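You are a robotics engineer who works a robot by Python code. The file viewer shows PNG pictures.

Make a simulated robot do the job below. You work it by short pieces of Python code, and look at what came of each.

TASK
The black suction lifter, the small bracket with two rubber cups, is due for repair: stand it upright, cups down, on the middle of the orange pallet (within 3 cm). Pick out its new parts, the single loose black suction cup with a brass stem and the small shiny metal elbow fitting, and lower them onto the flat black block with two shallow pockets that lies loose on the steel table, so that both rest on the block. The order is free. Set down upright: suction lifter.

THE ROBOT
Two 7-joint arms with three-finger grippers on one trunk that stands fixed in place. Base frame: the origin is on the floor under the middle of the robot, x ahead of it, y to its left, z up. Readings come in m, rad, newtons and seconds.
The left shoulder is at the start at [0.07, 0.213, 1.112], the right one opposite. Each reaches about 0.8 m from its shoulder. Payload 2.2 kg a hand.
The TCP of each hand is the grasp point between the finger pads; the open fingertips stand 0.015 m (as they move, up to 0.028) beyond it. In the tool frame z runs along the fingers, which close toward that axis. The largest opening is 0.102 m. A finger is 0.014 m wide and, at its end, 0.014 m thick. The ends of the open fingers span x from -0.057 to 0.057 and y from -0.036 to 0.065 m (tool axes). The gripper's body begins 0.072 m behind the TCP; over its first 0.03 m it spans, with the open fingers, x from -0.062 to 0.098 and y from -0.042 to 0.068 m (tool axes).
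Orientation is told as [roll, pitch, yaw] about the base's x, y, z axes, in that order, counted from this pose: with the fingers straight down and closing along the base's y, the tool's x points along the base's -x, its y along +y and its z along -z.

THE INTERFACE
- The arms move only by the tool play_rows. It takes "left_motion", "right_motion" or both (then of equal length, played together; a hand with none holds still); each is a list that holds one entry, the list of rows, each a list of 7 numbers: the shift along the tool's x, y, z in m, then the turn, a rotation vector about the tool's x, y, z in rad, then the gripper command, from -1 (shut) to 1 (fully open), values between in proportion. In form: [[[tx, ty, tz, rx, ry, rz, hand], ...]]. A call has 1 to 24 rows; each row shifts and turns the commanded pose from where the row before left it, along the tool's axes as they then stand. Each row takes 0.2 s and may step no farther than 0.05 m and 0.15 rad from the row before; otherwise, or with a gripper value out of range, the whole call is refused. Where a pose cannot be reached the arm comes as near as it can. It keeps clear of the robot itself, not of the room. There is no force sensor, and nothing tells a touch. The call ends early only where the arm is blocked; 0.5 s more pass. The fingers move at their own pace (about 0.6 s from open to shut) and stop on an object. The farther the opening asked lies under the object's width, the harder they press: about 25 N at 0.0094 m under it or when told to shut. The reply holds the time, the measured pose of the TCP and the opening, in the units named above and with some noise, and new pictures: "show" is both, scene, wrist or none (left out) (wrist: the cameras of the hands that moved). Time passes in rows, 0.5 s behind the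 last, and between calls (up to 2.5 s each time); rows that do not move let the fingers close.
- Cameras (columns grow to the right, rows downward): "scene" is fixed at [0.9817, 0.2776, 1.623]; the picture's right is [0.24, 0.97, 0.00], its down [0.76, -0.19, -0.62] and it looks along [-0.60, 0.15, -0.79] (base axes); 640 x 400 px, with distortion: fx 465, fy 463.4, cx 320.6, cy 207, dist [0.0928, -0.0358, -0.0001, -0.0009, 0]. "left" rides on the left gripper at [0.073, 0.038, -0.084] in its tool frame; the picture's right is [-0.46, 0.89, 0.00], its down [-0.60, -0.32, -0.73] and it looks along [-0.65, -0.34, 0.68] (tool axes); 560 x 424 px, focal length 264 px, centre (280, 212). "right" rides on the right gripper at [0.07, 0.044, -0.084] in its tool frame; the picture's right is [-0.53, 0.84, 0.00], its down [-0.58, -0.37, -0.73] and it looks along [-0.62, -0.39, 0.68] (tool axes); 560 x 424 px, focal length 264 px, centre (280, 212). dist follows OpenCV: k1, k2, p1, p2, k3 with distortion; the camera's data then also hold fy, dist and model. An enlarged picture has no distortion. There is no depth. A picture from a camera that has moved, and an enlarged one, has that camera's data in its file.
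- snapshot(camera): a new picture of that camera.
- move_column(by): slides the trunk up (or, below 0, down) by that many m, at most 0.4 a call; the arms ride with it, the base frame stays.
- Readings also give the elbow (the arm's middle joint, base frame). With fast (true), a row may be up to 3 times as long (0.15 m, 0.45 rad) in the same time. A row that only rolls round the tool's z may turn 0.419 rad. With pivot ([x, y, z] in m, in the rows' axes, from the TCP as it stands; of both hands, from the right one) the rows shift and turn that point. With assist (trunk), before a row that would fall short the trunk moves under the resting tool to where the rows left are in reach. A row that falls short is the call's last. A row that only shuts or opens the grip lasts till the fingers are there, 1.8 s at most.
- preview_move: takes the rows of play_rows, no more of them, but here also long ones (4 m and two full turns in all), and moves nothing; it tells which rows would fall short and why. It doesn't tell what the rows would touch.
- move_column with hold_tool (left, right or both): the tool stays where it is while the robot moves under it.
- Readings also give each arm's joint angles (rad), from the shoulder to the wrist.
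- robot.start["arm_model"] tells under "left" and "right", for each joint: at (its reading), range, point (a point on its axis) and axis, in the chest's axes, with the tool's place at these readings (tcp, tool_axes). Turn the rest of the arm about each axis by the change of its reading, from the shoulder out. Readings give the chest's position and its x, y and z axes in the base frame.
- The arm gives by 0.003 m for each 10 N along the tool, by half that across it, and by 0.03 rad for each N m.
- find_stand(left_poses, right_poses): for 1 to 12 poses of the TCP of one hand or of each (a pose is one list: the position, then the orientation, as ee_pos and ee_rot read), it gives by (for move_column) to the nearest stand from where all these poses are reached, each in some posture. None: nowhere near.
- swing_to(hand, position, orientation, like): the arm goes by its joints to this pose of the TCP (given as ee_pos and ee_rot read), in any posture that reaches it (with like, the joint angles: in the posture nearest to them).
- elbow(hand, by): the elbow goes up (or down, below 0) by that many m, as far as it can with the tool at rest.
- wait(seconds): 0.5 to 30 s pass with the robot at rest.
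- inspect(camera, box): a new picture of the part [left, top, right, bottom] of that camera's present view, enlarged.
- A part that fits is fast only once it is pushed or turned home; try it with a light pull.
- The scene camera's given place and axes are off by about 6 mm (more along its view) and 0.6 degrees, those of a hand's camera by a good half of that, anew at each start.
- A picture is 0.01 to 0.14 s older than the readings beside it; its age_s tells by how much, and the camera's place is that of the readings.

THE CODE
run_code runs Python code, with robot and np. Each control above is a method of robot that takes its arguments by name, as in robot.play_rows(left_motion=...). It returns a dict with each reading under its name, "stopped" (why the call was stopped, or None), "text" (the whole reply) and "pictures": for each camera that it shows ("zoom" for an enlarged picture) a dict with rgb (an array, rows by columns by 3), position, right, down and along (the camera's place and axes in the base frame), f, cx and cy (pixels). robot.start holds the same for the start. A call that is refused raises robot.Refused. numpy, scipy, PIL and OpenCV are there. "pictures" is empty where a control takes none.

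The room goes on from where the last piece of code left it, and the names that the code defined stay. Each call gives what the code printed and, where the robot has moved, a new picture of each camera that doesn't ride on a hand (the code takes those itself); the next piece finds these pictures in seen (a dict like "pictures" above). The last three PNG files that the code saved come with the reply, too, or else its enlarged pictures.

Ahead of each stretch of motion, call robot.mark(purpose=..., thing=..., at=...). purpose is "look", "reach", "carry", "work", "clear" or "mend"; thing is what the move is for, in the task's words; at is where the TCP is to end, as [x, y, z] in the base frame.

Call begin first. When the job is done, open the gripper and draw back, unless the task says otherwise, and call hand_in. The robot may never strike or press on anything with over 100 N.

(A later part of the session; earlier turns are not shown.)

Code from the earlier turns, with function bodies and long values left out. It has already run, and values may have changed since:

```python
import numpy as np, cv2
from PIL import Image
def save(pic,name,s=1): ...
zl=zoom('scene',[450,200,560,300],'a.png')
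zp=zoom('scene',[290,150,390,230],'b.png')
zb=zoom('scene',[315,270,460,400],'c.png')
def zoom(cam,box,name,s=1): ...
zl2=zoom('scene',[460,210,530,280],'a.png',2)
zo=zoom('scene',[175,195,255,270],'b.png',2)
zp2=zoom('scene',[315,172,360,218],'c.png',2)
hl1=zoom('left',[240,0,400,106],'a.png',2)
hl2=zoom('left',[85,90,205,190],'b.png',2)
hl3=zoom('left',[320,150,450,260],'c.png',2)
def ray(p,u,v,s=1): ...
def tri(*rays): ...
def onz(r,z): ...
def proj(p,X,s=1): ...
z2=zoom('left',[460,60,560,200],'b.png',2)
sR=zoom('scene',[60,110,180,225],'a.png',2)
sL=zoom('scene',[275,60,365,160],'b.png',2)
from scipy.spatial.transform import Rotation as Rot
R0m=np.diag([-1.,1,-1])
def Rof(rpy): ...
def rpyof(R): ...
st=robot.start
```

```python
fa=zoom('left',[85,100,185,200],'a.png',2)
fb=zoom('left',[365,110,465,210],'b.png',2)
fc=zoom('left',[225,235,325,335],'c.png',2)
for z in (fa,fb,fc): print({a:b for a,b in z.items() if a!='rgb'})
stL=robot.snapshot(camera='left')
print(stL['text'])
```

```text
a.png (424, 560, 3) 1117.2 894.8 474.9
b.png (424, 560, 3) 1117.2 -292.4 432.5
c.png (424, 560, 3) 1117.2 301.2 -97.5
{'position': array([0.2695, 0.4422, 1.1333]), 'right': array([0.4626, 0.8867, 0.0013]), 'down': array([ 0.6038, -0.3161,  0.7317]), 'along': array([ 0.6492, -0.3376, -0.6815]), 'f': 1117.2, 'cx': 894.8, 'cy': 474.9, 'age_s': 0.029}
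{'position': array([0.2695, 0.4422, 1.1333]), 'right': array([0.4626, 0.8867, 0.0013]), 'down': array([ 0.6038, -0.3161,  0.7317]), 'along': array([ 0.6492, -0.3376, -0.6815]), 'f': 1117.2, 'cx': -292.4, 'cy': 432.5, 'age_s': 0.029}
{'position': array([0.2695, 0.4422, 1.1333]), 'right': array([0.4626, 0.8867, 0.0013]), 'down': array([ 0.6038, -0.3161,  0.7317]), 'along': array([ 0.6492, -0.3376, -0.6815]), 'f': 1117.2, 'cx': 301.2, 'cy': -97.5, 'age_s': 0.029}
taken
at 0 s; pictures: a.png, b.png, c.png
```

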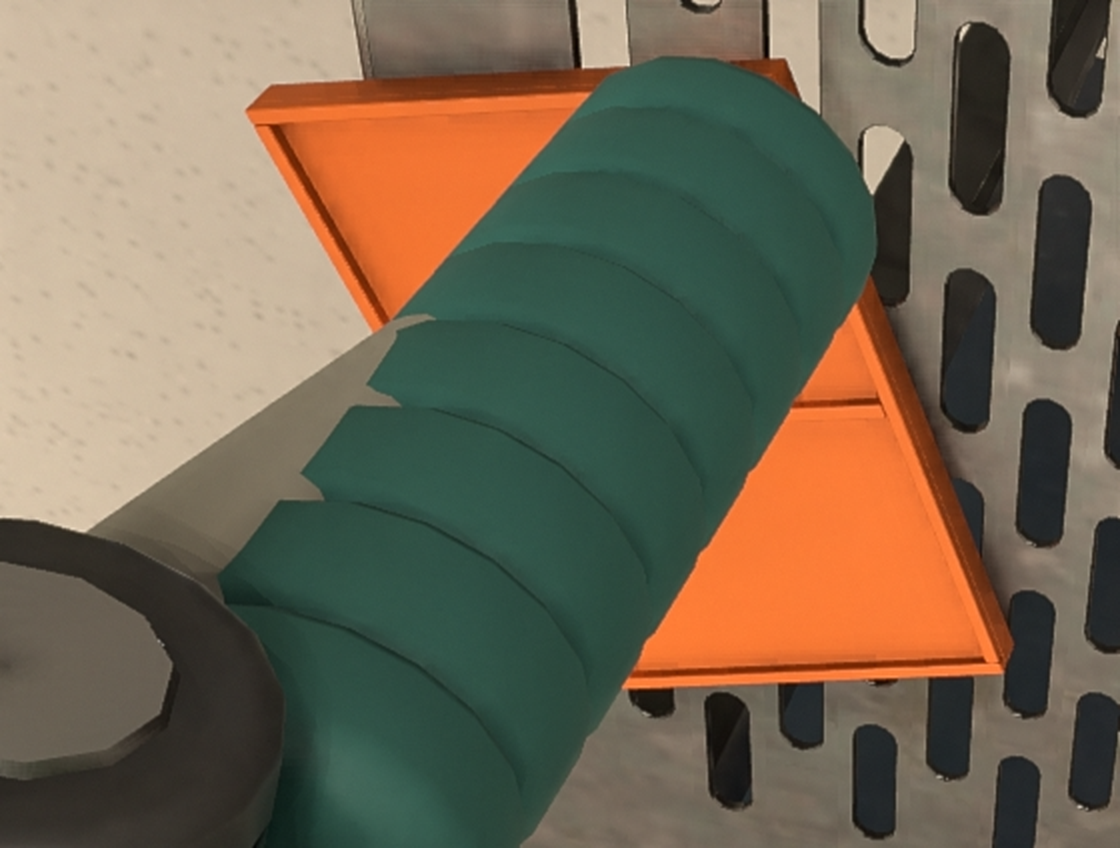

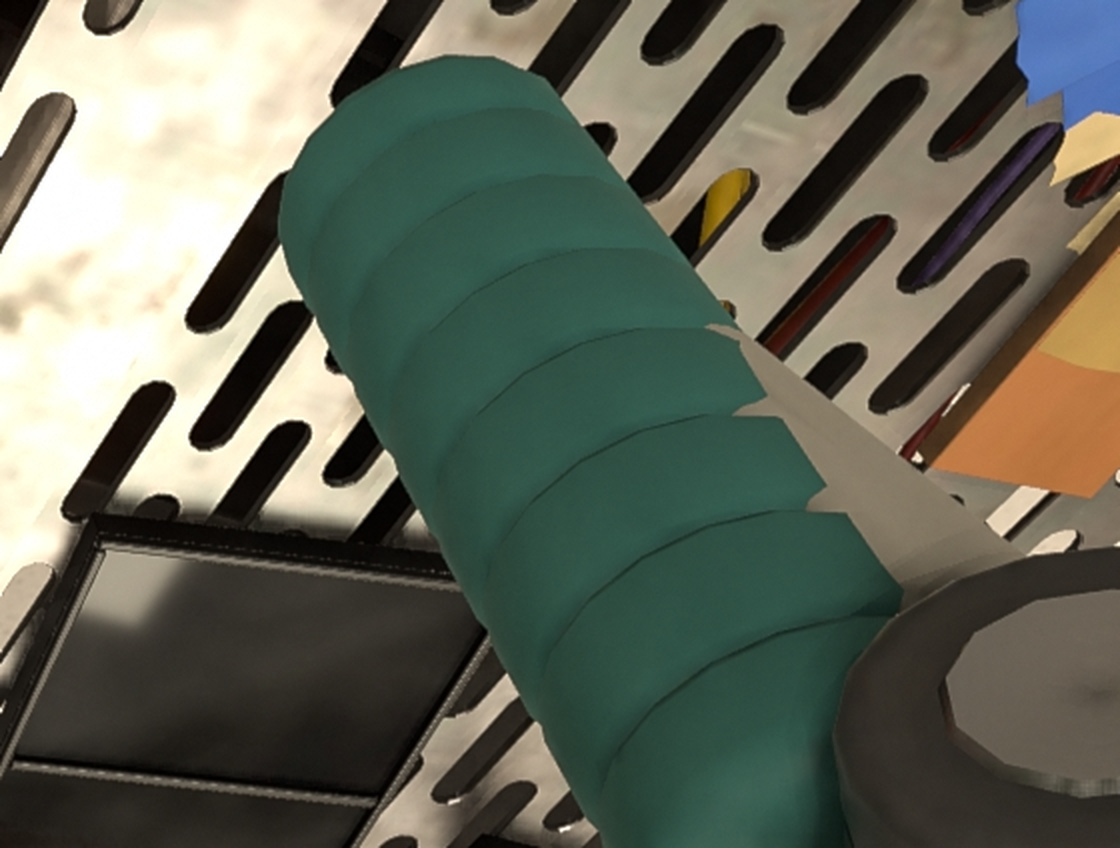

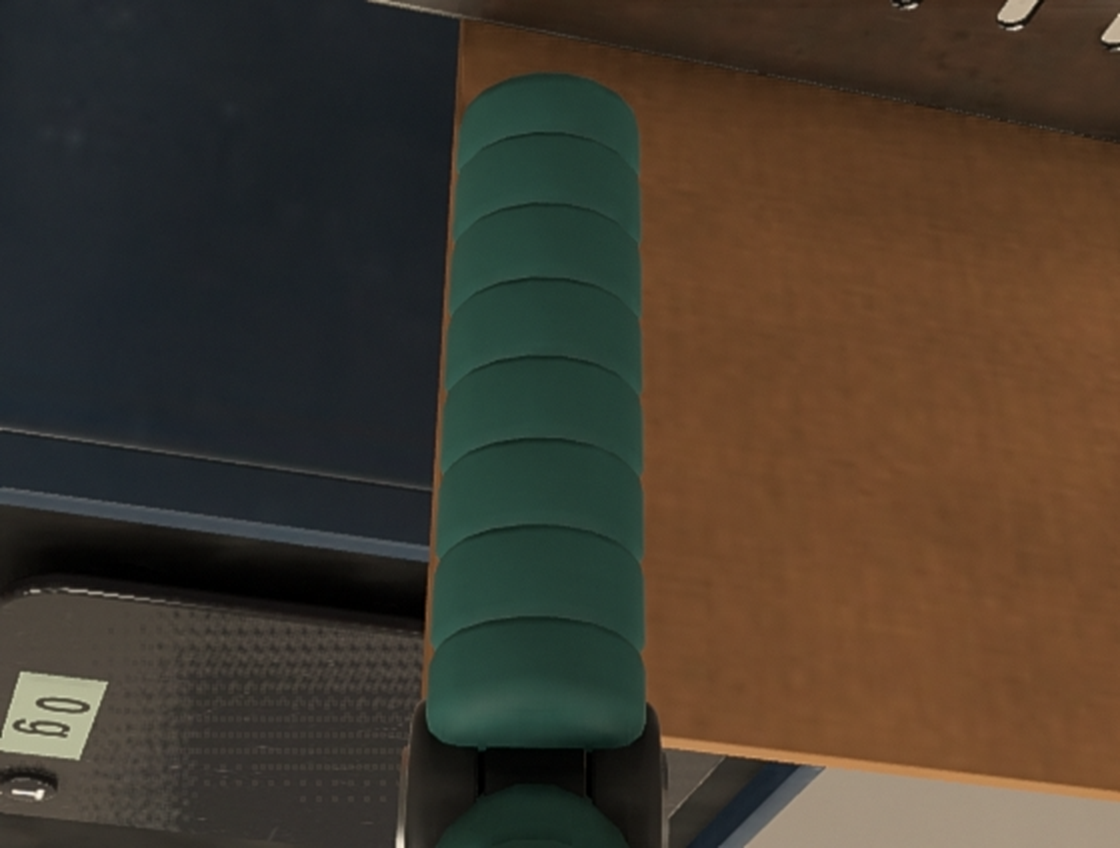

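```python
from scipy.optimize import least_squares
def teal(z):
    hsv=cv2.cvtColor(np.asarray(z['rgb']).astype(np.uint8),cv2.COLOR_RGB2HSV)
    m=((hsv[...,0]>68)&(hsv[...,0]<95)&(hsv[...,1]>60)).astype(np.uint8)
    m=cv2.morphologyEx(m,cv2.MORPH_OPEN,np.ones((3,3)))
    m=cv2.morphologyEx(m,cv2.MORPH_CLOSE,np.ones((5,5)))
    return m
def contour(z,sel,step=6):
    m=teal(z)
    cs,_=cv2.findContours(m,cv2.RETR_EXTERNAL,cv2.CHAIN_APPROX_NONE)
    c=max(cs,key=len)[:,0,:].astype(float)
    c=c[[sel(u*2,v*2) for u,v in c]]
    return c[::step]
ca=contour(fa,lambda u,v:(v<300) or (u>560 and v<700))
cb=contour(fb,lambda u,v:(v<300) or (u<560 and v<700))
cc=contour(fc,lambda u,v:(v<660))
print(len(ca),len(cb),len(cc))
pL=np.array(st['left_ee_pos']);RL=Rof(st['left_ee_rot'])
def tool_cam(z,p,R):
    return R.T@(np.array(z['position'])-p), R.T@np.stack([z['right'],z['down'],z['along']],1)
c0,C0=tool_cam(fa,pL,RL); print(c0,C0.T)
def sdf_f(P,a,R,r,zt,e,tilt):
    u=np.array([np.cos(a),np.sin(a)])
    cen=(R+tilt*(P[...,2:3]-zt))*u
    q=np.linalg.norm(P[...,:2]-cen,axis=-1)-(r-e); w=P[...,2]-(zt-e)
    return np.minimum(np.maximum(q,w),0)+np.hypot(np.maximum(q,0),np.maximum(w,0))-e
ts=np.linspace(0.05,0.2,900)
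def fing_res(dc,dr,R,r,zt,e,tilt):
    out=[]
    C=Rot.from_rotvec(dr).as_matrix()@C0
    for z,c,a in ((fa,ca,330),(fb,cb,90),(fc,cc,210)):
        d=np.c_[(c[:,0]-z['cx'])/z['f'],(c[:,1]-z['cy'])/z['f'],np.ones(len(c))]@C.T
        d/=np.linalg.norm(d,axis=1)[:,None]
        P=(c0+dc)[None,None]+d[:,None,:]*ts[None,:,None]
        out.append(sdf_f(P,np.radians(a),R,r,zt,e,tilt).min(1))
    return np.concatenate(out)
def f(x):
    return np.r_[fing_res(x[:3],x[3:6],*x[6:11])/0.0003,x[:3]/0.0035,x[3:6]/0.006,(x[6]-0.057)/0.0004,(x[7]-0.007)/0.0003,(x[8]-0.015)/0.0005,(x[9]-0.002)/0.001,x[10]/0.01]
s=least_squares(f,np.r_[np.zeros(6),0.057,0.007,0.015,0.002,0],x_scale=0.001,loss='soft_l1')
print(np.round(s.x,4),np.std(fing_res(s.x[:3],s.x[3:6],*s.x[6:11])))
print(np.sqrt(np.diag(np.linalg.inv(s.jac.T@s.jac))).round(4))
xf=s.x
```

```text
85 87 106
[ 0.07253545  0.0407     -0.08234524] [[-4.62601675e-01  8.86700000e-01 -3.74798017e-04]
 [-6.05262191e-01 -3.16100000e-01 -7.30490937e-01]
 [-6.47835703e-01 -3.37600000e-01  6.82797036e-01]]
[-0.0006 -0.0006 -0.002  -0.0014  0.0078  0.0033  0.057   0.0066  0.015
  0.0017 -0.02  ] 7.354429818742854e-05
[0.0005 0.0003 0.0009 0.0018 0.0021 0.0009 0.0003 0.     0.0005 0.0007
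 0.0031]
at 0 s; pictures: none, as the robot has not moved
```

```python
def fixcam(z,dc,dR):
    z=dict(z); z['position']=np.array(z['position'])+dc
    for k in ('right','down','along'): z[k]=dR@np.array(z[k])
    return z
def camS(z,x): return fixcam(z,x[:3],Rot.from_rotvec(x[3:6]).as_matrix())
def camL(z,x):
    Cw=np.stack([z['right'],z['down'],z['along']],1)
    Rt=Cw@C0.T
    return fixcam(z,Rt@x[:3],Rot.from_rotvec(Rt@x[3:6]).as_matrix())
pairs=[((zo,537,143,2),(hl2,163,196,2)),((zo,727,665,2),(hl2,920,757,2)),((zo,803,427,2),(hl2,800,496,2)),
((zp2,560,634,2),(hl1,541,452,2)),((zb,223,42,1),(hl3,371,183,2)),((zb,159,200,1),(hl3,206,551,2)),((zb,292,251,1),(hl3,530,582,2)),
((zb,194,121,1),(hl3,294,386,2)),((zb,318,165,1),(hl3,624,421,2)),
((zl2,333,677,2),(z2,945,401,2)),((zl,233,342,1),(z2,982,486,2)),((zl,70,289,1),(z2,664,448,2)),((zl,135,313,1),(z2,790,475,2)),((zb,506,96,1),(z2,620,658,2)),((zb,457,75,1),(z2,506,638,2))]
tips=[('left',330,sL,431,406),('left',210,sL,516,693),('left',90,sL,836,486),('right',90,sR,866,482),('right',210,sR,489,706)]
def tipX(h,a):
    R=Rof(st[h+'_ee_rot']);p=np.array(st[h+'_ee_pos'])
    return p+R@np.array([0.057*np.cos(np.radians(a)),0.057*np.sin(np.radians(a)),0.0145])
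def gap(r1,r2):
    n=np.cross(r1[1],r2[1]); return (r2[0]-r1[0])@n/np.linalg.norm(n)
def f2(x):
    xs=x[11:17]
    r=[f(x[:11])]
    r.append([gap(ray(camS(a[0],xs),*a[1:]),ray(camL(b[0],x),*b[1:]))/0.0007 for a,b in pairs])
    for h,a,z,u,v in tips: r.append((proj(camS(z,xs),tipX(h,a),2)[0]-[u,v])/4)
    r.append(xs[:3]/0.008); r.append(xs[3:]/0.011)
    return np.concatenate(r)
s2=least_squares(f2,np.r_[xf,np.zeros(6)],x_scale=0.001,loss='soft_l1')
print(np.round(s2.x,4)); print(np.round(s2.fun[-31:],1))
print(np.sqrt(np.diag(np.linalg.inv(s2.jac.T@s2.jac))).round(4))
XL=s2.x[:6]; XS=s2.x[11:17]
for a,b in pairs: print(tri(ray(camS(a[0],XS),*a[1:]),ray(camL(b[0],XL),*b[1:])))
```

```text
[-0.0005 -0.0006 -0.0023 -0.0017  0.0079  0.0032  0.0571  0.0066  0.015
  0.0018 -0.0199 -0.0011 -0.0096  0.002  -0.0062  0.0008  0.008 ]
[ 0.1  0.1 -0.4  0.1  0.1  0.6  0.4 -2.1  0.4  0.5  0.5 -0.2  0.1 -2.1
 -0.3  0.6  0.2  0.7 -0.8 -1.1 -0.2 -0.5  0.6  0.1 -0.1 -0.1 -1.2  0.3
 -0.6  0.1  0.7]
[0.0004 0.0003 0.0007 0.0017 0.0021 0.0009 0.0003 0.     0.0005 0.0007
 0.0031 0.0032 0.0031 0.0031 0.003  0.0046 0.0026]
(array([0.3017, 0.1593, 0.8091]), array([0., 0.]))
(array([0.4397, 0.1851, 0.8086]), array([0., 0.]))
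(array([0.3867, 0.2059, 0.8081]), array([0.0002, 0.0002]))
(array([0.3762, 0.4316, 0.8198]), array([0., 0.]))
(array([0.5583, 0.4326, 0.8072]), array([0., 0.]))
(array([0.6514, 0.3666, 0.8074]), array([0.0002, 0.0002]))
(array([0.6994, 0.434 , 0.8079]), array([0.0002, 0.0002]))
(array([0.607 , 0.4011, 0.807 ]), array([0.0007, 0.0007]))
(array([0.6523, 0.4653, 0.8078]), array([0.0001, 0.0001]))
(array([0.5814, 0.6553, 0.8114]), array([0.0002, 0.0002]))
(array([0.6188, 0.6712, 0.8037]), array([0.0002, 0.0002]))
(array([0.5722, 0.6043, 0.8042]), array([0.0001, 0.0001]))
(array([0.5931, 0.6302, 0.8051]), array([0., 0.]))
(array([0.6344, 0.5952, 0.8051]), array([0.0007, 0.0007]))
(array([0.6139, 0.5702, 0.8052]), array([0.0001, 0.0001]))
at 0 s; pictures: none, as the robot has not moved
```

```python
S=lambda z:camS(z,XS)
Lc=lambda z:camL(z,XL)
def fitcirc(obs,x0):
    def g(x):
        r=[]
        for z,u,v,s in obs:
            o,d=ray(z,u,v,s); P=o+d*(x[2]-o[2])/d[2]
            r.append(np.hypot(*(P[:2]-x[:2]))-x[3])
        return r
    s=least_squares(g,x0); return np.round(s.x,4),np.round(np.std(s.fun),5)
rim=[(S(zp2),u,v,2) for u,v in [(36,290),(1193,280),(620,727),(125,60),(1080,55),(165,570),(1115,520)]]+[(S(zp),300,65,1)]+[(Lc(hl1),u,v,2) for u,v in [(500,711),(2,222),(183,575),(850,585),(1118,155)]]
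print('rim',fitcirc(rim,[0.34,0.45,0.84,0.07]))
flo=[(S(zp2),u,v,2) for u,v in [(600,55),(140,400),(1085,400),(250,180),(950,155)]]+[(Lc(hl1),u,v,2) for u,v in [(500,567),(95,60),(990,30),(200,415),(780,455)]]
print('floor',fitcirc(flo,[0.34,0.45,0.81,0.07]))
cup=[(S(zp2),u,v,2) for u,v in [(591,272),(822,277),(706,368),(625,212),(790,214),(622,337),(790,340)]]+[(Lc(hl1),u,v,2) for u,v in [(597,34),(527,2),(670,2)]]
print('cup',fitcirc(cup,[0.31,0.48,0.81,0.015]))
print('elbow brass tip',tri(ray(S(zp2),556,432,2),ray(Lc(hl1),503,243,2)))
print('elbow hex ridge top',tri(ray(S(zp2),515,455,2),ray(Lc(hl1),484,311,2)))
print('elbow hex ridge bot',tri(ray(S(zp2),494,490,2),ray(Lc(hl1),470,364,2)))
for z in (0.83,0.835,0.84): print('cup top',onz(ray(S(zp2),710,170,2),z))
for n,(u,v) in dict(corner=(425,590),short_mid=(485,607),hexc=(515,500),brass=(548,450)).items(): print(n,onz(ray(S(zp2),u,v,2),0.82))
```

```text
rim (array([0.3367, 0.4479, 0.8411, 0.0741]), np.float64(0.00069))
floor (array([0.3363, 0.4484, 0.8135, 0.0626]), np.float64(0.00079))
cup (array([0.3187, 0.4661, 0.8149, 0.0156]), np.float64(0.00036))
elbow brass tip (array([0.3468, 0.4378, 0.8237]), array([0.0006, 0.0006]))
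elbow hex ridge top (array([0.3523, 0.4316, 0.8274]), array([0., 0.]))
elbow hex ridge bot (array([0.3576, 0.4273, 0.8278]), array([0.0003, 0.0003]))
cup top [0.3133 0.4677 0.83  ]
cup top [0.3175 0.4664 0.835 ]
cup top [0.3217 0.4652 0.84  ]
corner [0.3655 0.4166 0.82  ]
short_mid [0.3699 0.4234 0.82  ]
hexc [0.3538 0.4313 0.82  ]
brass [0.3467 0.4375 0.82  ]
at 0 s; pictures: none, as the robot has not moved
```

```python
Z=S(zl2)
cupL=[(Z,u,v,2) for u,v in [(425,640),(440,690),(480,720),(530,731),(580,715),(603,678),(440,602)]]+[(Lc(z2),u,v,2) for u,v in [(1038,385),(1052,352),(1080,415),(1100,320)]]
print(fitcirc(cupL,[0.58,0.69,0.813,0.015]))
cc_,_=fitcirc(cupL,[0.58,0.69,0.813,0.015])
vert=(np.array([cc_[0],cc_[1],0.8]),np.array([0,0,1.]))
print('post top',tri(vert,ray(Z,631,420,2)))
print('post base',tri(vert,ray(Z,558,570,2)))
print('post step',tri(vert,ray(Z,598,490,2)))
img=np.asarray(zl2['rgb']).astype(float)
g=(255*(img/255)**0.5).clip(0,255).astype(np.uint8)
Image.fromarray(g[40:397,150:430]).resize((280*4,357*4),Image.LANCZOS).save('a.png')
def top(z,zz,cx,cy,half,res=0.0001):
    n=int(2*half/res)
    gx,gy=np.meshgrid(cx-half+np.arange(n)*res,cy+half-np.arange(n)*res)
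    uv=proj(z,np.c_[gx.ravel(),gy.ravel(),np.full(n*n,zz)]).reshape(n,n,2).astype(np.float32)
    return cv2.remap(np.asarray(z['rgb']).astype(np.uint8),uv[...,0],uv[...,1],cv2.INTER_CUBIC)
Image.fromarray(np.hstack([top(Lc(hl1),0.82,0.36,0.425,0.04),top(S(zp2),0.82,0.36,0.425,0.04)])).save('b.png')
```

```text
(array([0.5853, 0.6873, 0.8123, 0.0151]), np.float64(0.00066))
post top (array([0.5851, 0.6871, 0.8881]), array([0.0002, 0.0002]))
post base (array([0.5854, 0.6874, 0.8417]), array([0.0001, 0.0001]))
post step (array([0.5853, 0.6873, 0.867 ]), array([0., 0.]))
at 0 s; pictures: a.png, b.png
```

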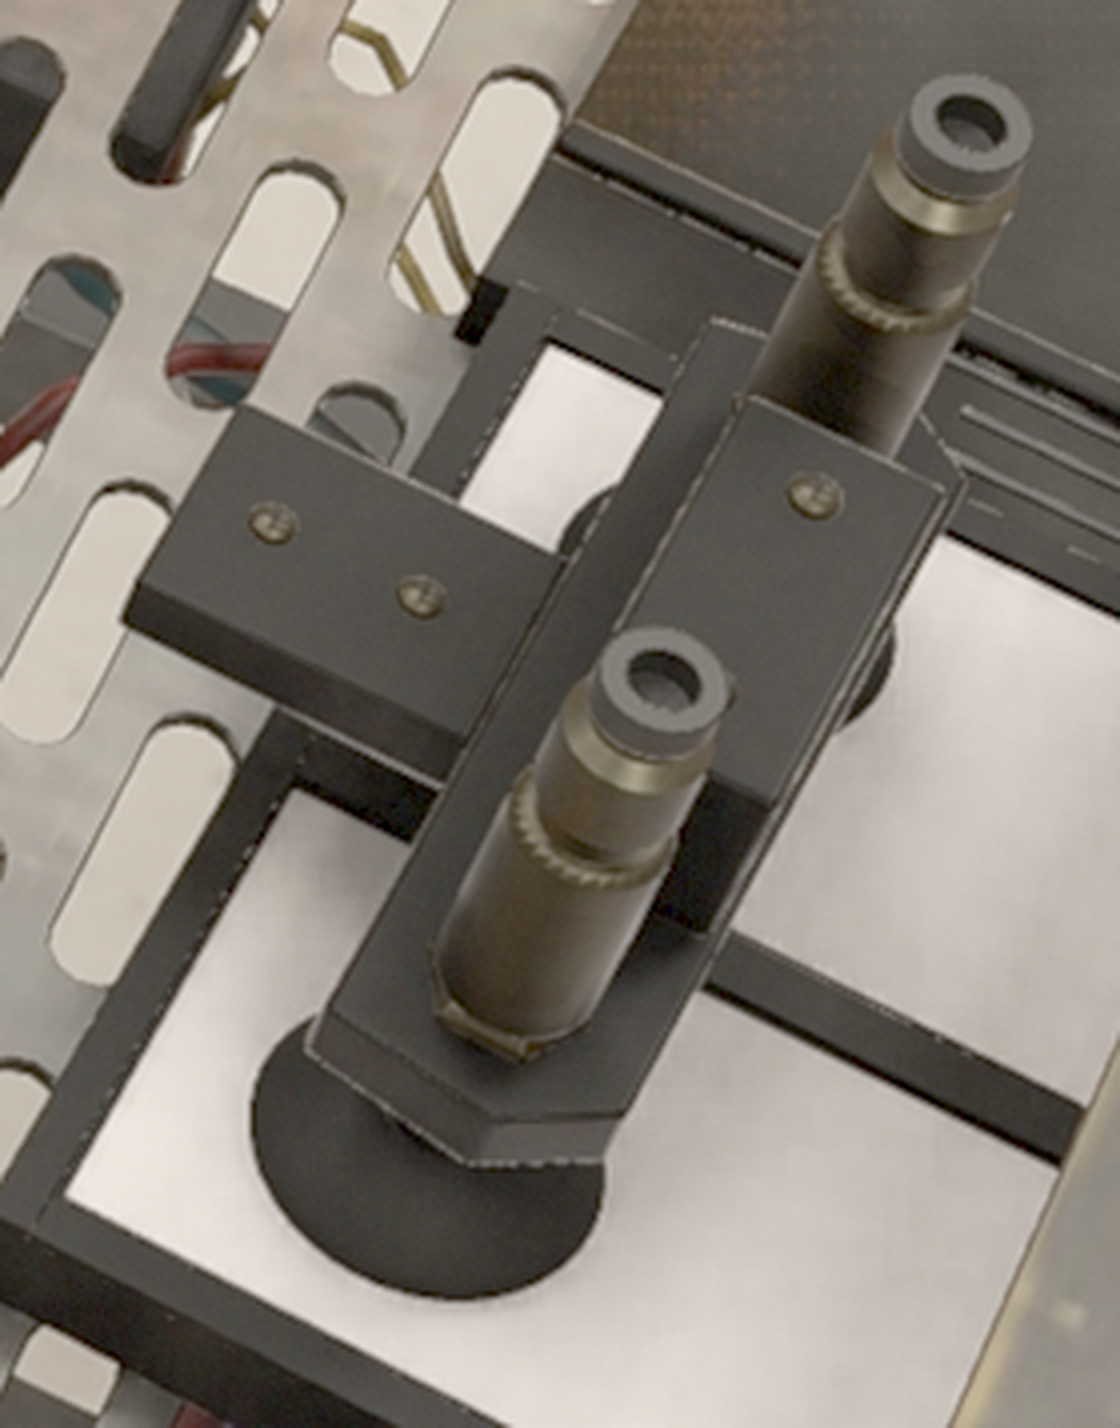

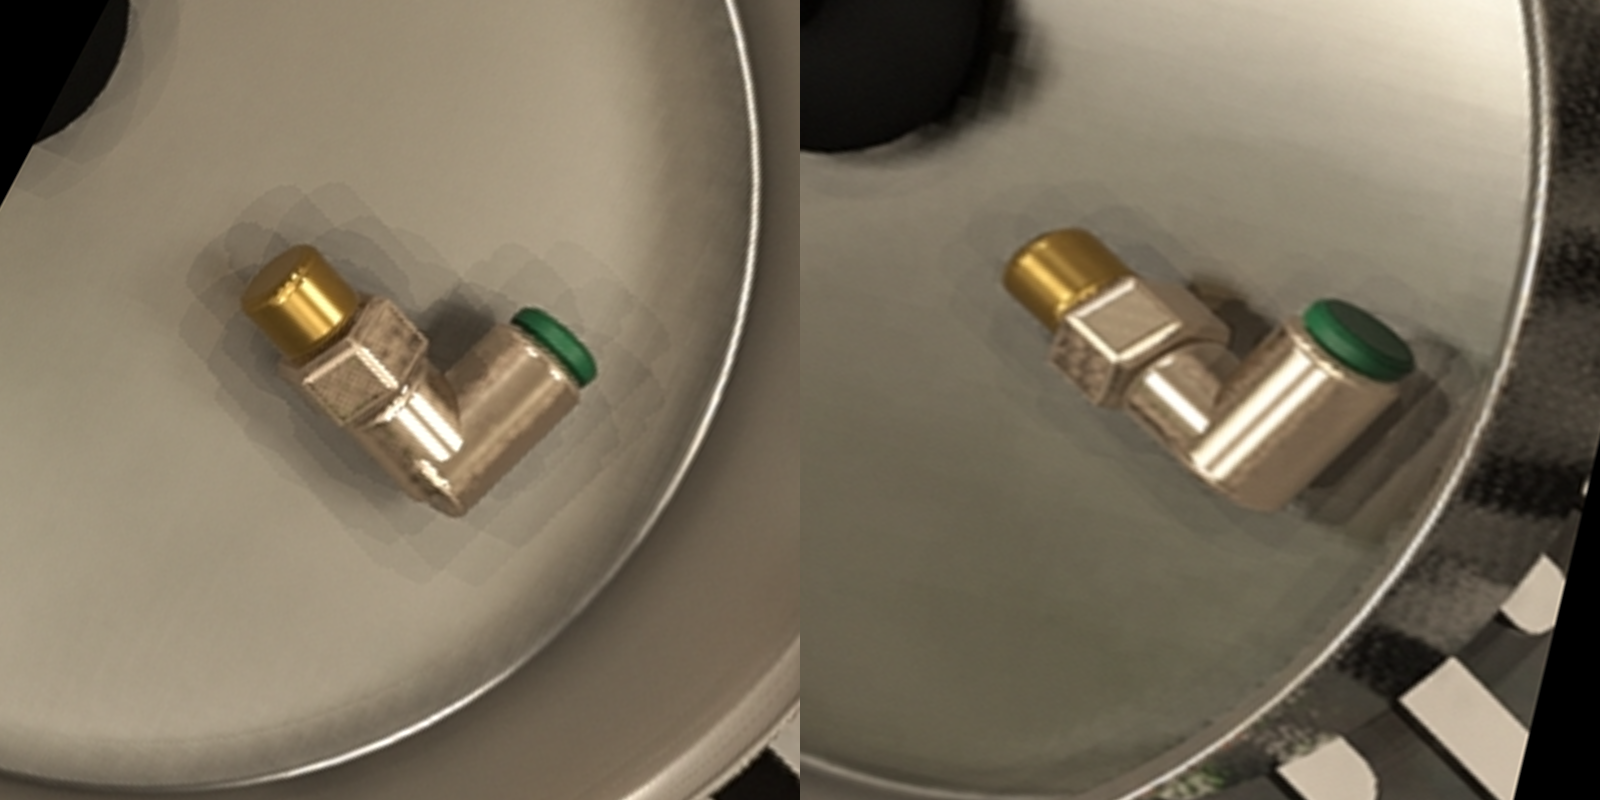

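```python
def rc(u,v): return ray(Z,150+(u+.5)/4-.5,40+(v+.5)/4-.5)
pn=onz(rc(663,680),0.888); pf=onz(rc(971,125),0.888)
print(pn,pf,np.linalg.norm(pn-pf))
ax=(pf-pn);ax[2]=0;ax/=np.linalg.norm(ax); rad=np.array([ax[1],-ax[0],0]); LC=(pn+pf)/2
print(np.degrees(np.arctan2(ax[1],ax[0])),rad,LC)
def lf(P): d=P-LC; return np.round([d@ax*1000,d@rad*1000,P[2]*1000],1)
for zt in (0.838,0.840,0.842):
    print('plate',zt,[tuple(lf(onz(rc(u,v),zt))[:2]) for u,v in [(330,1005),(495,1118),(630,1112),(965,480),(920,415),(712,322),(710,935)]])
b=onz(rc(710,935),0.840); t=tri((b,np.array([0,0,1.])),rc(775,805)); print('block top',t)
print('block',[lf(onz(rc(u,v),t[0][2])) for u,v in [(745,397),(945,490),(775,805),(815,495)]])
b=onz(rc(495,1118),0.840); print('plate bottom',tri((b,np.array([0,0,1.])),rc(468,1163)))
for zt in (0.836,0.840): print('tab',zt,[lf(onz(rc(u,v),zt)) for u,v in [(245,403),(135,585),(465,742),(560,558)]])
b=onz(rc(135,585),0.840); print('tab bottom',tri((b,np.array([0,0,1.])),rc(122,622)))
print('post dia',lf(onz(rc(440,945),0.845)),lf(onz(rc(600,1020),0.845)),lf(onz(rc(535,770),0.872)),lf(onz(rc(685,830),0.872)))
print('white pads',[lf(onz(rc(u,v),0.8114)) for u,v in [(67,1195),(550,343),(295,790)]])
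```

```text
[0.5849 0.6871 0.888 ] [0.5388 0.7381 0.888 ] 0.0687474363158365
132.11110846340057 [0.74184585 0.67057046 0.        ] [0.56185 0.7126  0.888  ]
plate 0.838 [(np.float64(-43.2), np.float64(-11.7)), (np.float64(-45.8), np.float64(4.4)), (np.float64(-38.7), np.float64(13.6)), (np.float64(40.1), np.float64(13.2)), (np.float64(44.7), np.float64(7.3)), (np.float64(43.8), np.float64(-12.0)), (np.float64(-18.0), np.float64(12.6))]
plate 0.84 [(np.float64(-44.7), np.float64(-11.6)), (np.float64(-47.2), np.float64(4.4)), (np.float64(-40.1), np.float64(13.7)), (np.float64(38.5), np.float64(13.2)), (np.float64(43.0), np.float64(7.2)), (np.float64(42.1), np.float64(-11.9)), (np.float64(-19.5), np.float64(12.5))]
plate 0.842 [(np.float64(-46.1), np.float64(-11.6)), (np.float64(-48.7), np.float64(4.5)), (np.float64(-41.6), np.float64(13.7)), (np.float64(36.8), np.float64(13.1)), (np.float64(41.3), np.float64(7.2)), (np.float64(40.5), np.float64(-11.8)), (np.float64(-21.0), np.float64(12.5))]
block top (array([0.5841, 0.7064, 0.8605]), array([0.0002, 0.0002]))
block [array([ 19.1,  -5.9, 860.5]), array([ 19.5,  12.1, 860.5]), array([-19.5,  12.2, 860.5]), array([ 12.6,   3. , 860.5])]
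plate bottom (array([0.5967, 0.6804, 0.8323]), array([0.0001, 0.0001]))
tab 0.836 [array([ 13.2, -43.3, 836. ]), array([-10.7, -43.3, 836. ]), array([ -9.7, -12.8, 836. ]), array([ 13.4, -13.5, 836. ])]
tab 0.84 [array([ 10.1, -43. , 840. ]), array([-13.8, -43.1, 840. ]), array([-12.9, -12.6, 840. ]), array([ 10.2, -13.2, 840. ])]
tab bottom (array([0.5392, 0.6736, 0.8343]), array([0.0001, 0.0001]))
post dia [-37.3  -6.2 845. ] [-36.7   8.  845. ] [-36.5  -5.7 872. ] [-35.   7. 872.]
white pads [array([-55.4, -23.7, 811.4]), array([ 55.1, -24.3, 811.4]), array([ -4.6, -24.2, 811.4])]
at 0 s; pictures: none, as the robot has not moved
```

```python
from scipy.spatial.transform import Slerp
from scipy.interpolate import CubicSpline, PchipInterpolator
def Rtool(yaw,tilt=0,az=0):
    R=Rot.from_euler('z',np.radians(yaw)).as_matrix()@R0m
    a=np.radians(az); k=np.array([np.sin(a),-np.cos(a),0])
    return Rot.from_rotvec(k*np.radians(tilt)).as_matrix()@R
print(Rtool(-48,42,42)[:,2])
G=lambda w: float(np.clip(w/0.102*2-1,-1,1))
def rows_from(p,R,poses):
    rows=[]
    for q,Q,g in poses:
        t=R.T@(q-p); r=Rot.from_matrix(R.T@Q).as_rotvec()
        rows.append([*map(float,t),*map(float,r),float(g)]); p,R=q,Q
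    return rows
cur=dict(p=np.array([0.3421,0.4017,1.0509]),R=Rof([0,0,0]),g=G(0.1))
pal=[onz(ray(S(zo),u,v,2),0.8085) for u,v in [(537,143),(907,202),(727,665),(332,594)]]
blk=[onz(ray(S(zb),u,v),0.8075) for u,v in [(223,42),(349,86),(292,251),(159,200)]]
PAL=np.mean(pal,0);BLK=np.mean(blk,0)
pa=(pal[2]+pal[3]-pal[0]-pal[1]);pa/=np.linalg.norm(pa); ba=(blk[2]+blk[3]-blk[0]-blk[1]);ba/=np.linalg.norm(ba)
print(pal,PAL,np.degrees(np.arctan2(pa[1],pa[0])));print(blk,BLK,np.degrees(np.arctan2(ba[1],ba[0])))
near=BLK-0.028*ba; far=BLK+0.028*ba; print(near,far)
def pv(poses):
    r=robot.preview_move(left_motion=[rows_from(cur['p'],cur['R'],poses)]); print(r['text'])
A=np.array
pv([(A([0.3185,0.466,0.9]),Rtool(0),0),(A([0.3185,0.466,0.85]),Rtool(0),0),(A([0.33,0.466,0.92]),Rtool(0),0),(A([*near[:2],0.89]),Rtool(0,6,24),0),(A([*near[:2],0.843]),Rtool(0,6,24),0),(A([*near[:2],0.9]),Rtool(0,6,24),0),
    (A([0.365,0.422,0.92]),Rtool(0),0),(A([0.365,0.422,0.843]),Rtool(0),0),(A([0.365,0.422,0.92]),Rtool(0),0),(A([*far[:2],0.88]),Rtool(0,14,20),0),(A([*far[:2],0.835]),Rtool(0,14,20),0),(A([*far[:2],0.9]),Rtool(0,14,20),0),
    (A([0.5,0.655,0.93]),Rtool(-48,42,42),0),(A([0.549,0.70,0.85]),Rtool(-48,42,42),0),(A([0.549,0.70,0.90]),Rtool(-48,42,42),0),
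    (A([0.52,0.45,0.95]),Rtool(-48-75,42,42-75),0),(A([0.378,0.188,0.90]),Rtool(-48-157,42,42-157),0),(A([0.378,0.188,0.845]),Rtool(-48-157,42,42-157),0)])
```

```text
[ 0.49726095  0.44773577 -0.74314483]
[array([0.3012, 0.1593, 0.8085]), array([0.3349, 0.2333, 0.8085]), array([0.4397, 0.1851, 0.8085]), array([0.4053, 0.111 , 0.8085])] [0.370275 0.172175 0.8085  ] -24.79426988413305
[array([0.5585, 0.4326, 0.8075]), array([0.6065, 0.5008, 0.8075]), array([0.6993, 0.4343, 0.8075]), array([0.6515, 0.3668, 0.8075])] [0.62895  0.433625 0.8075  ] -35.4529942184577
[0.60614143 0.44986598 0.8075    ] [0.65175857 0.41738402 0.8075    ]
every row is in reach
at 0 s; pictures: scene
```

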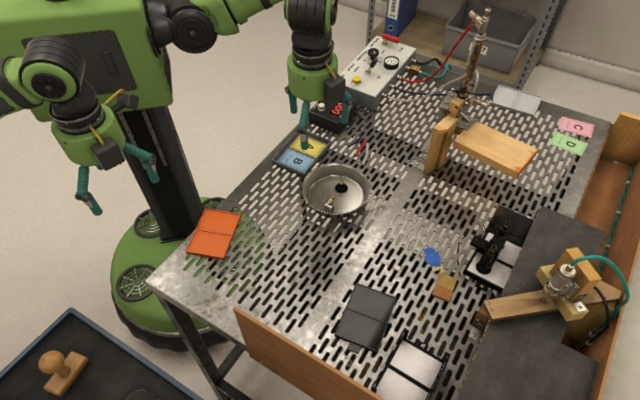

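```python
def path(wps,n,ease=True):
    # wps: list of (p,R,g); smooth curve through them from the present commanded pose
    P=[cur['p']]+[A(w[0],float) for w in wps]; Rs=[cur['R']]+[w[1] for w in wps]; gs=[cur['g']]+[w[2] for w in wps]
    d=[max(np.linalg.norm(P[i+1]-P[i]),Rot.from_matrix(Rs[i].T@Rs[i+1]).magnitude()/3,1e-4) for i in range(len(wps))]
    s=np.r_[0,np.cumsum(d)]; s/=s[-1]
    fp=PchipInterpolator(s,np.array(P)); sl=Slerp(s,Rot.from_matrix(np.array(Rs)))
    t=np.arange(1,n+1)/n
    if ease: t=0.35*t+0.65*(3*t*t-2*t**3)
    t=np.clip(t,0,1)
    return [(fp(x),sl(x).as_matrix(),float(np.interp(x,s,gs))) for x in t]
log=[]
def play(poses,show=None):
    rows=rows_from(cur['p'],cur['R'],poses)
    kw=dict(left_motion=[rows])
    if show: kw['show']=show
    r=robot.play_rows(**kw)
    cur.update(p=A(poses[-1][0],float),R=poses[-1][1],g=poses[-1][2])
    p=A(r['left_ee_pos']);R=Rof(r['left_ee_rot'])
    print('stopped',r['stopped'],'t',r['t'],'pos',p,'err',np.round(p-cur['p'],4),'roterr',np.round(Rot.from_matrix(R@cur['R'].T).as_rotvec(),4),'w',r['left_gripper_width'],'elbow',r['left_elbow'],'q',r['left_joint angles'],'chest',r['chest position'])
    log.append(r); return r
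def check(poses):
    rows=np.array(rows_from(cur['p'],cur['R'],poses))
    print(len(rows),'max step',np.linalg.norm(rows[:,:3],axis=1).max().round(4),np.linalg.norm(rows[:,3:6],axis=1).max().round(3),robot.preview_move(left_motion=[rows.tolist()])['text'])
CUP=A([0.3184,0.4661])
robot.mark(purpose='reach',thing='loose black suction cup',at=[*map(float,CUP),0.85])
ps=path([([0.325,0.449,0.97],Rtool(0),G(0.05)),([*CUP,0.885],Rtool(0),G(0.034))],7)
check(ps)
r=play(ps,'wrist')
h1=r['pictures']['left']; save(h1,'a.png',2)
print(tool_cam(h1,A(r['left_ee_pos']),Rof(r['left_ee_rot'])))
```

```text
7 max step 0.0332 0.0 every row is in reach
stopped None t 1.9 pos [0.3191 0.4665 0.8867] err [0.0007 0.0004 0.0017] roterr [-0.005 -0.002 -0.   ] w 0.0317 elbow [0.0542, 0.5109, 1.1799] q [0.499, 1.869, -0.752, 2.028, 1.714, -1.248, 0.257] chest [-0.0001, -0.0006, 1.112]
(array([ 0.07263365,  0.03878328, -0.08344039]), array([[-0.46368847, -0.60666339, -0.64583671],
       [ 0.88602006, -0.31595152, -0.33938426],
       [ 0.00179733, -0.7295175 ,  0.6839985 ]]))
at 2 s; pictures: scene, a.png
```

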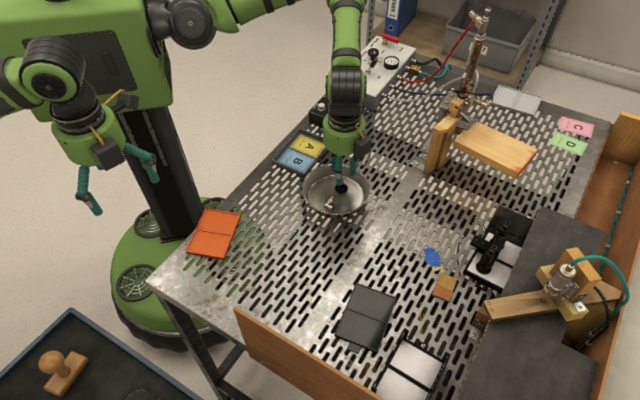

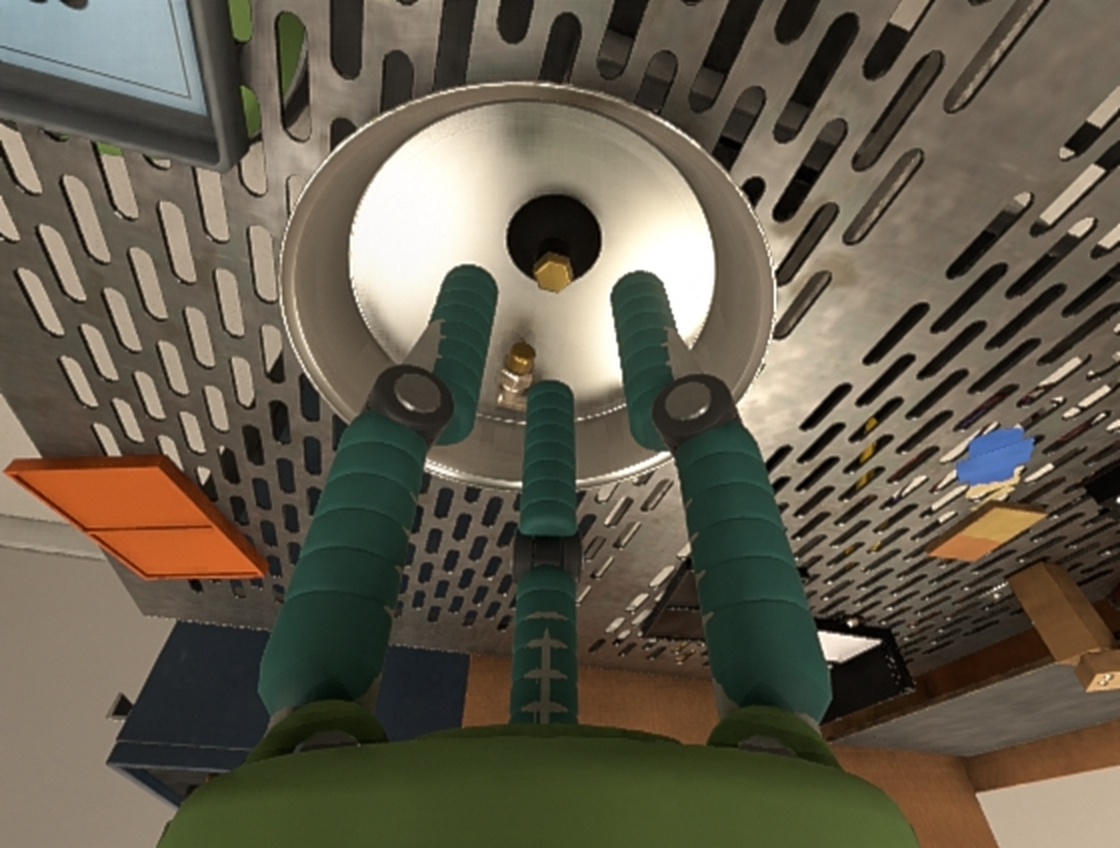

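```python
sn=robot.snapshot(camera='left'); print({k:v for k,v in sn.items() if k!='pictures'})
print({a:b for a,b in sn['pictures']['left'].items() if a!='rgb'}); print({a:b for a,b in h1.items() if a!='rgb'})
k1=zoom('left',[205,85,350,225],'a.png',2)
k2=zoom('left',[130,30,400,255],'b.png',2)
s1=zoom('scene',[305,140,380,220],'c.png',2)
```

```text
{'stopped': None, 'text': 'taken', 'taken': ''}
{'position': array([0.2463, 0.5057, 0.9698]), 'right': array([ 0.4637,  0.886 , -0.0053]), 'down': array([ 0.6052, -0.3123,  0.7323]), 'along': array([ 0.6472, -0.3428, -0.681 ]), 'f': 263.5, 'cx': 280.0, 'cy': 212.0, 'age_s': 0.039}
{'position': array([0.2463, 0.5057, 0.9698]), 'right': array([ 0.4637,  0.886 , -0.0053]), 'down': array([ 0.6052, -0.3123,  0.7323]), 'along': array([ 0.6472, -0.3428, -0.681 ]), 'f': 263.5, 'cx': 280.0, 'cy': 212.0, 'age_s': 0.039}
a.png (424, 560, 3) 798.0 287.6 384.6
b.png (424, 560, 3) 496.5 308.3 343.0
c.png (397, 640, 3) 2301.8 211.6 332.1
at 2 s; pictures: a.png, b.png, c.png
```

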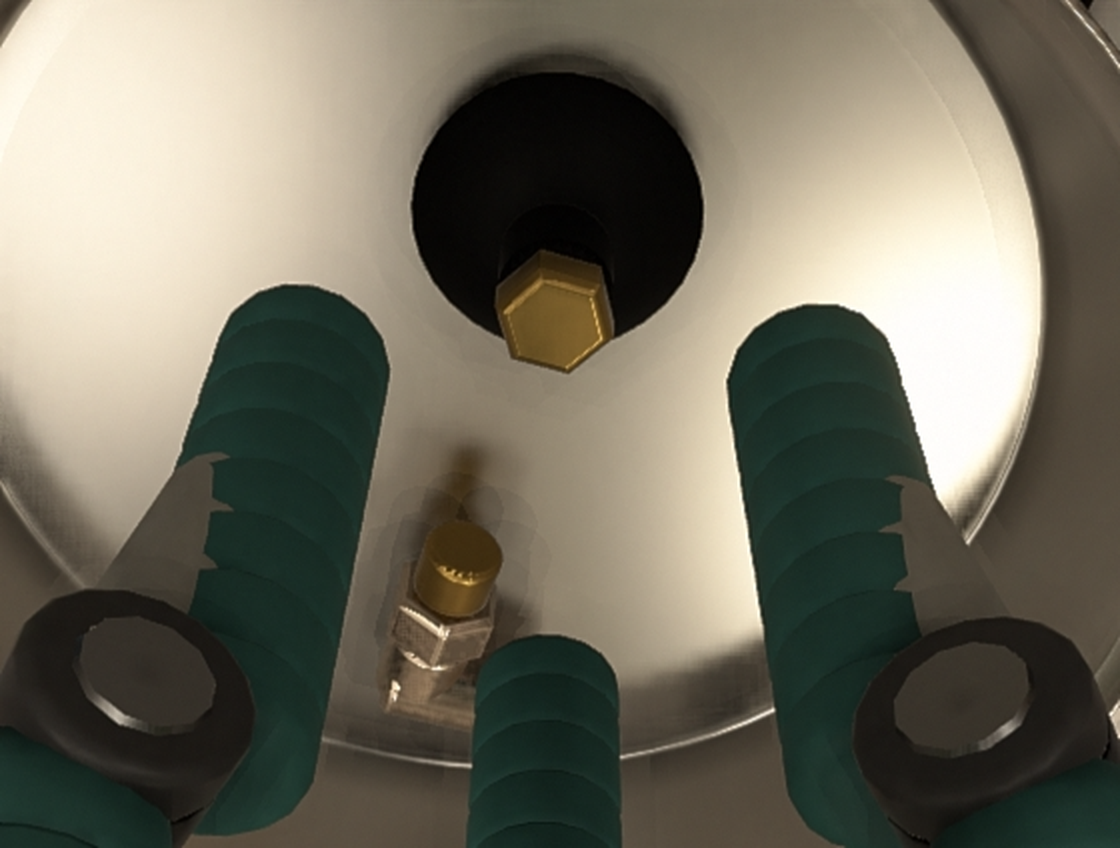

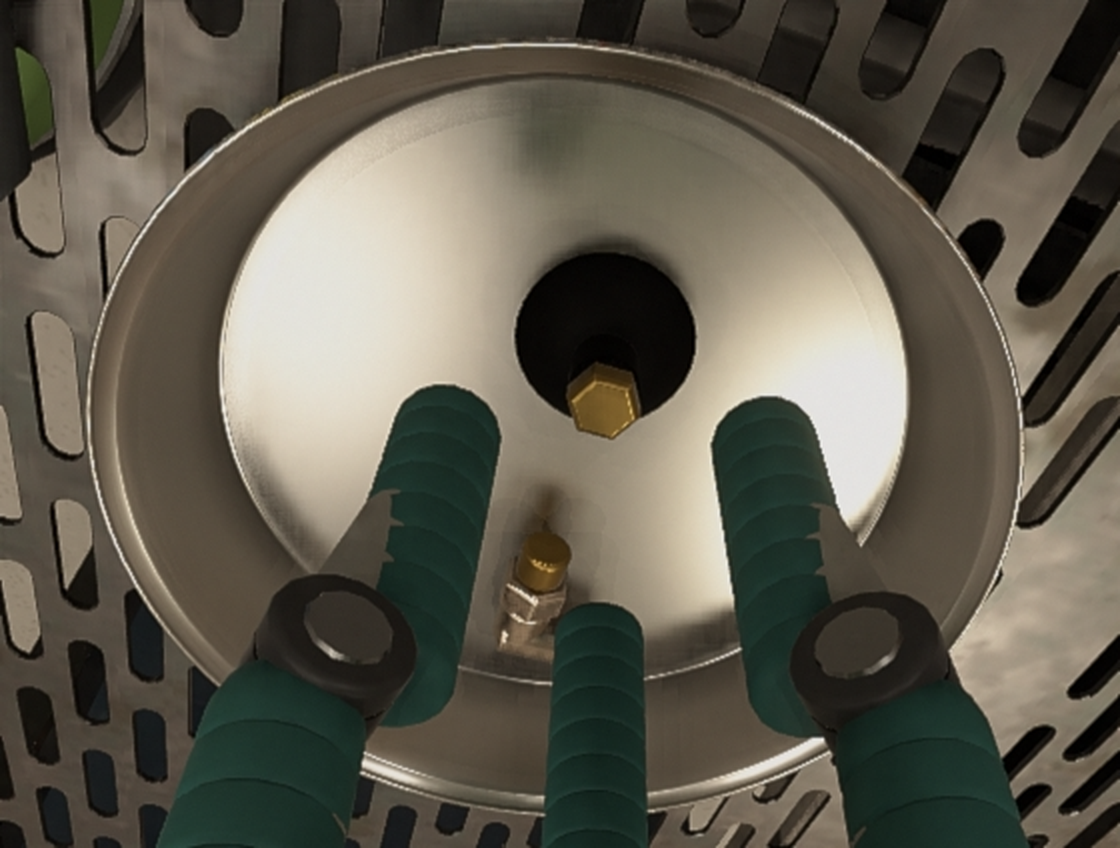

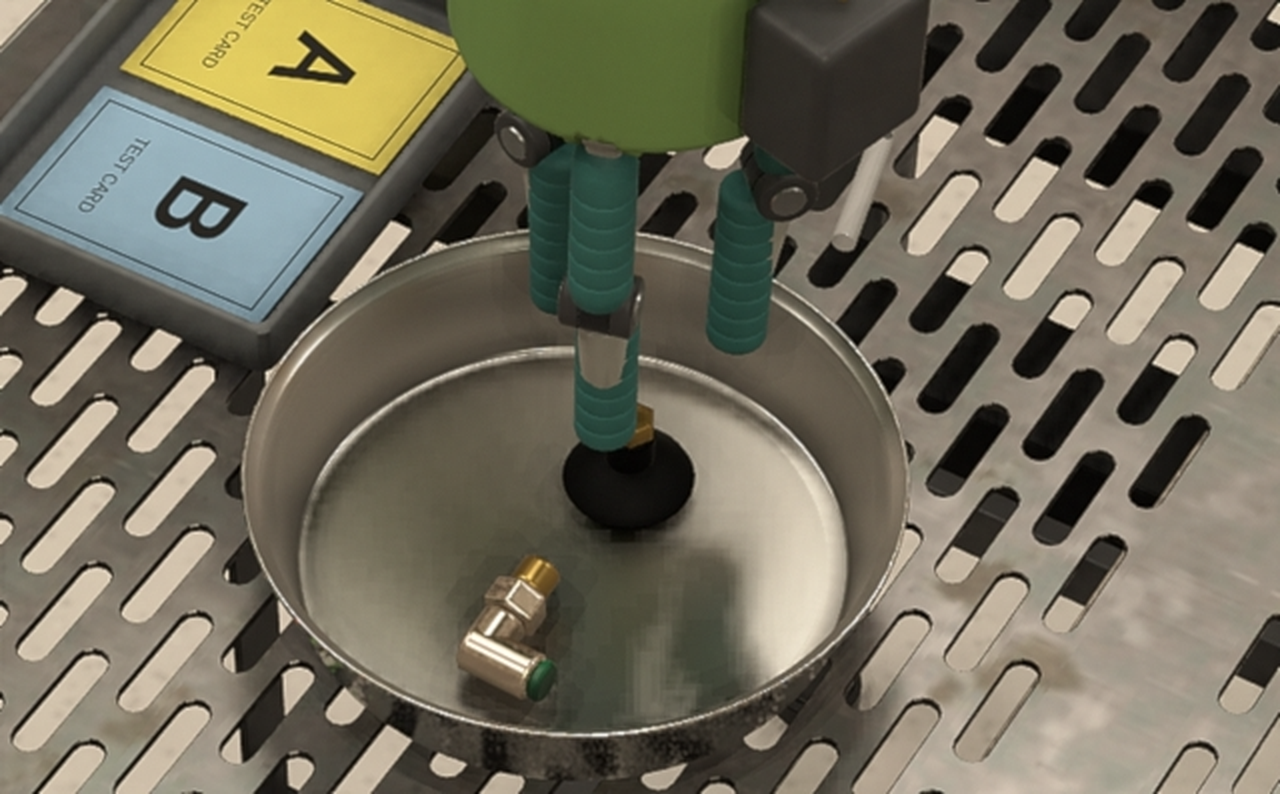

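```python
cam_t=c0+XL[:3]; Cam_t=Rot.from_rotvec(XL[3:6]).as_matrix()@C0
def tool_of(z):
    z=Lc(z); Cw=np.stack([z['right'],z['down'],z['along']],1)
    Rt=Cw@np.linalg.inv(Cam_t); return z['position']-Rt@cam_t,Rt
def toolcam(z):
    z=dict(z); z['position']=cam_t; z['right'],z['down'],z['along']=Cam_t.T; return z
print('tool from cam',tool_of(k1)[0])
print('stem top',tri(ray(S(zp2),710,170,2),ray(Lc(k1),555,326,2)))
cup2=cup+[(Lc(k1),u,v,2) for u,v in [(412,208),(703,212),(557,72),(460,105),(660,108),(450,300),(665,300)]]
print('cup',fitcirc(cup2,[0.31,0.48,0.81,0.015]))
print('brass tip',tri(ray(Lc(k1),463,547,2),ray(Lc(hl1),503,246,2)),tri(ray(Lc(k1),463,547,2),ray(S(zp2),556,436,2)))
print('hex ridge',tri(ray(Lc(k1),446,636,2),ray(Lc(hl1),484,311,2),ray(S(zp2),515,455,2)))
rim2=rim+[(Lc(k2),u,v,2) for u,v in [(89,400),(1025,440),(560,42),(250,122),(860,135),(400,778),(760,778)]]
print('rim',fitcirc(rim2,[0.34,0.45,0.84,0.07]))
flo2=flo+[(Lc(k2),u,v,2) for u,v in [(221,360),(908,380),(560,75),(330,142),(790,148),(500,682),(700,667)]]
print('floor',fitcirc(flo2,[0.34,0.45,0.81,0.07]))
def fit_fingers(z,sel,R0=0.022):
    m=teal(z); cs,_=cv2.findContours(m,cv2.RETR_EXTERNAL,cv2.CHAIN_APPROX_NONE)
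    c=np.vstack([q[:,0,:] for q in cs if len(q)>100]).astype(float); c=c[[sel(u*2,v*2) for u,v in c]][::4]
    d=np.c_[(c[:,0]-z['cx'])/z['f'],(c[:,1]-z['cy'])/z['f'],np.ones(len(c))]@Cam_t.T; d/=np.linalg.norm(d,axis=1)[:,None]
    P=cam_t[None,None]+d[:,None,:]*ts[None,:,None]
    def g(x):
        D=np.array([sdf_f(P,np.radians(a),x[0],0.0066,x[1],0.0018,x[2]).min(1) for a in (90,210,330)])
        return D[np.abs(D).argmin(0),np.arange(D.shape[1])]/0.0002
    s=least_squares(g,[R0,0.027,-0.02],x_scale=0.001,loss='soft_l1'); return s.x.round(4),np.std(s.fun)*0.0002
print(fit_fingers(k1,lambda u,v:(v<440) or (440<u<650 and v<800)))
```

```text
tool from cam [0.31875821 0.46438055 0.88767299]
stem top (array([0.3182, 0.4652, 0.8363]), array([0.001, 0.001]))
cup (array([0.3183, 0.4652, 0.8149, 0.0154]), np.float64(0.00081))
brass tip (array([0.3469, 0.4366, 0.8221]), array([0.0007, 0.0007])) (array([0.3463, 0.4375, 0.8228]), array([0.0011, 0.0011]))
hex ridge (array([0.3525, 0.4312, 0.8284]), array([0.0008, 0.0006, 0.0006]))
rim (array([0.336 , 0.4478, 0.8402, 0.0743]), np.float64(0.00079))
floor (array([0.3358, 0.4479, 0.8134, 0.0628]), np.float64(0.00103))
(array([ 0.0233,  0.0274, -0.0212]), np.float64(0.0004857539600058413))
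at 2 s; pictures: none, as the robot has not moved
```

```python
robot.mark(purpose='reach',thing='loose black suction cup',at=[0.3182,0.4661,0.8515])
ps=path([([0.3182,0.4661,0.8515],Rtool(0),G(0.034))],4)
ps+=[(ps[-1][0],ps[-1][1],G(0.003))]
r=play(ps,'wrist')
k3=zoom('left',[205,100,350,240],'a.png',2)
s1=zoom('scene',[305,150,380,220],'c.png',2)
print(tool_of(k3)[0])
```

```text
stopped None t 3.6 pos [0.3181 0.4671 0.8525] err [-0.0001  0.001   0.001 ] roterr [-0.003  0.     0.   ] w 0.0081 elbow [0.063, 0.5081, 1.1733] q [0.461, 1.831, -0.808, 2.019, 1.648, -1.173, 0.276] chest [-0.0003, -0.0008, 1.112]
a.png (424, 560, 3) 798.0 287.6 339.2
c.png (397, 640, 3) 2629.4 196.2 322.9
[0.31722218 0.46459666 0.85383715]
at 4 s; pictures: scene, a.png, c.png
```

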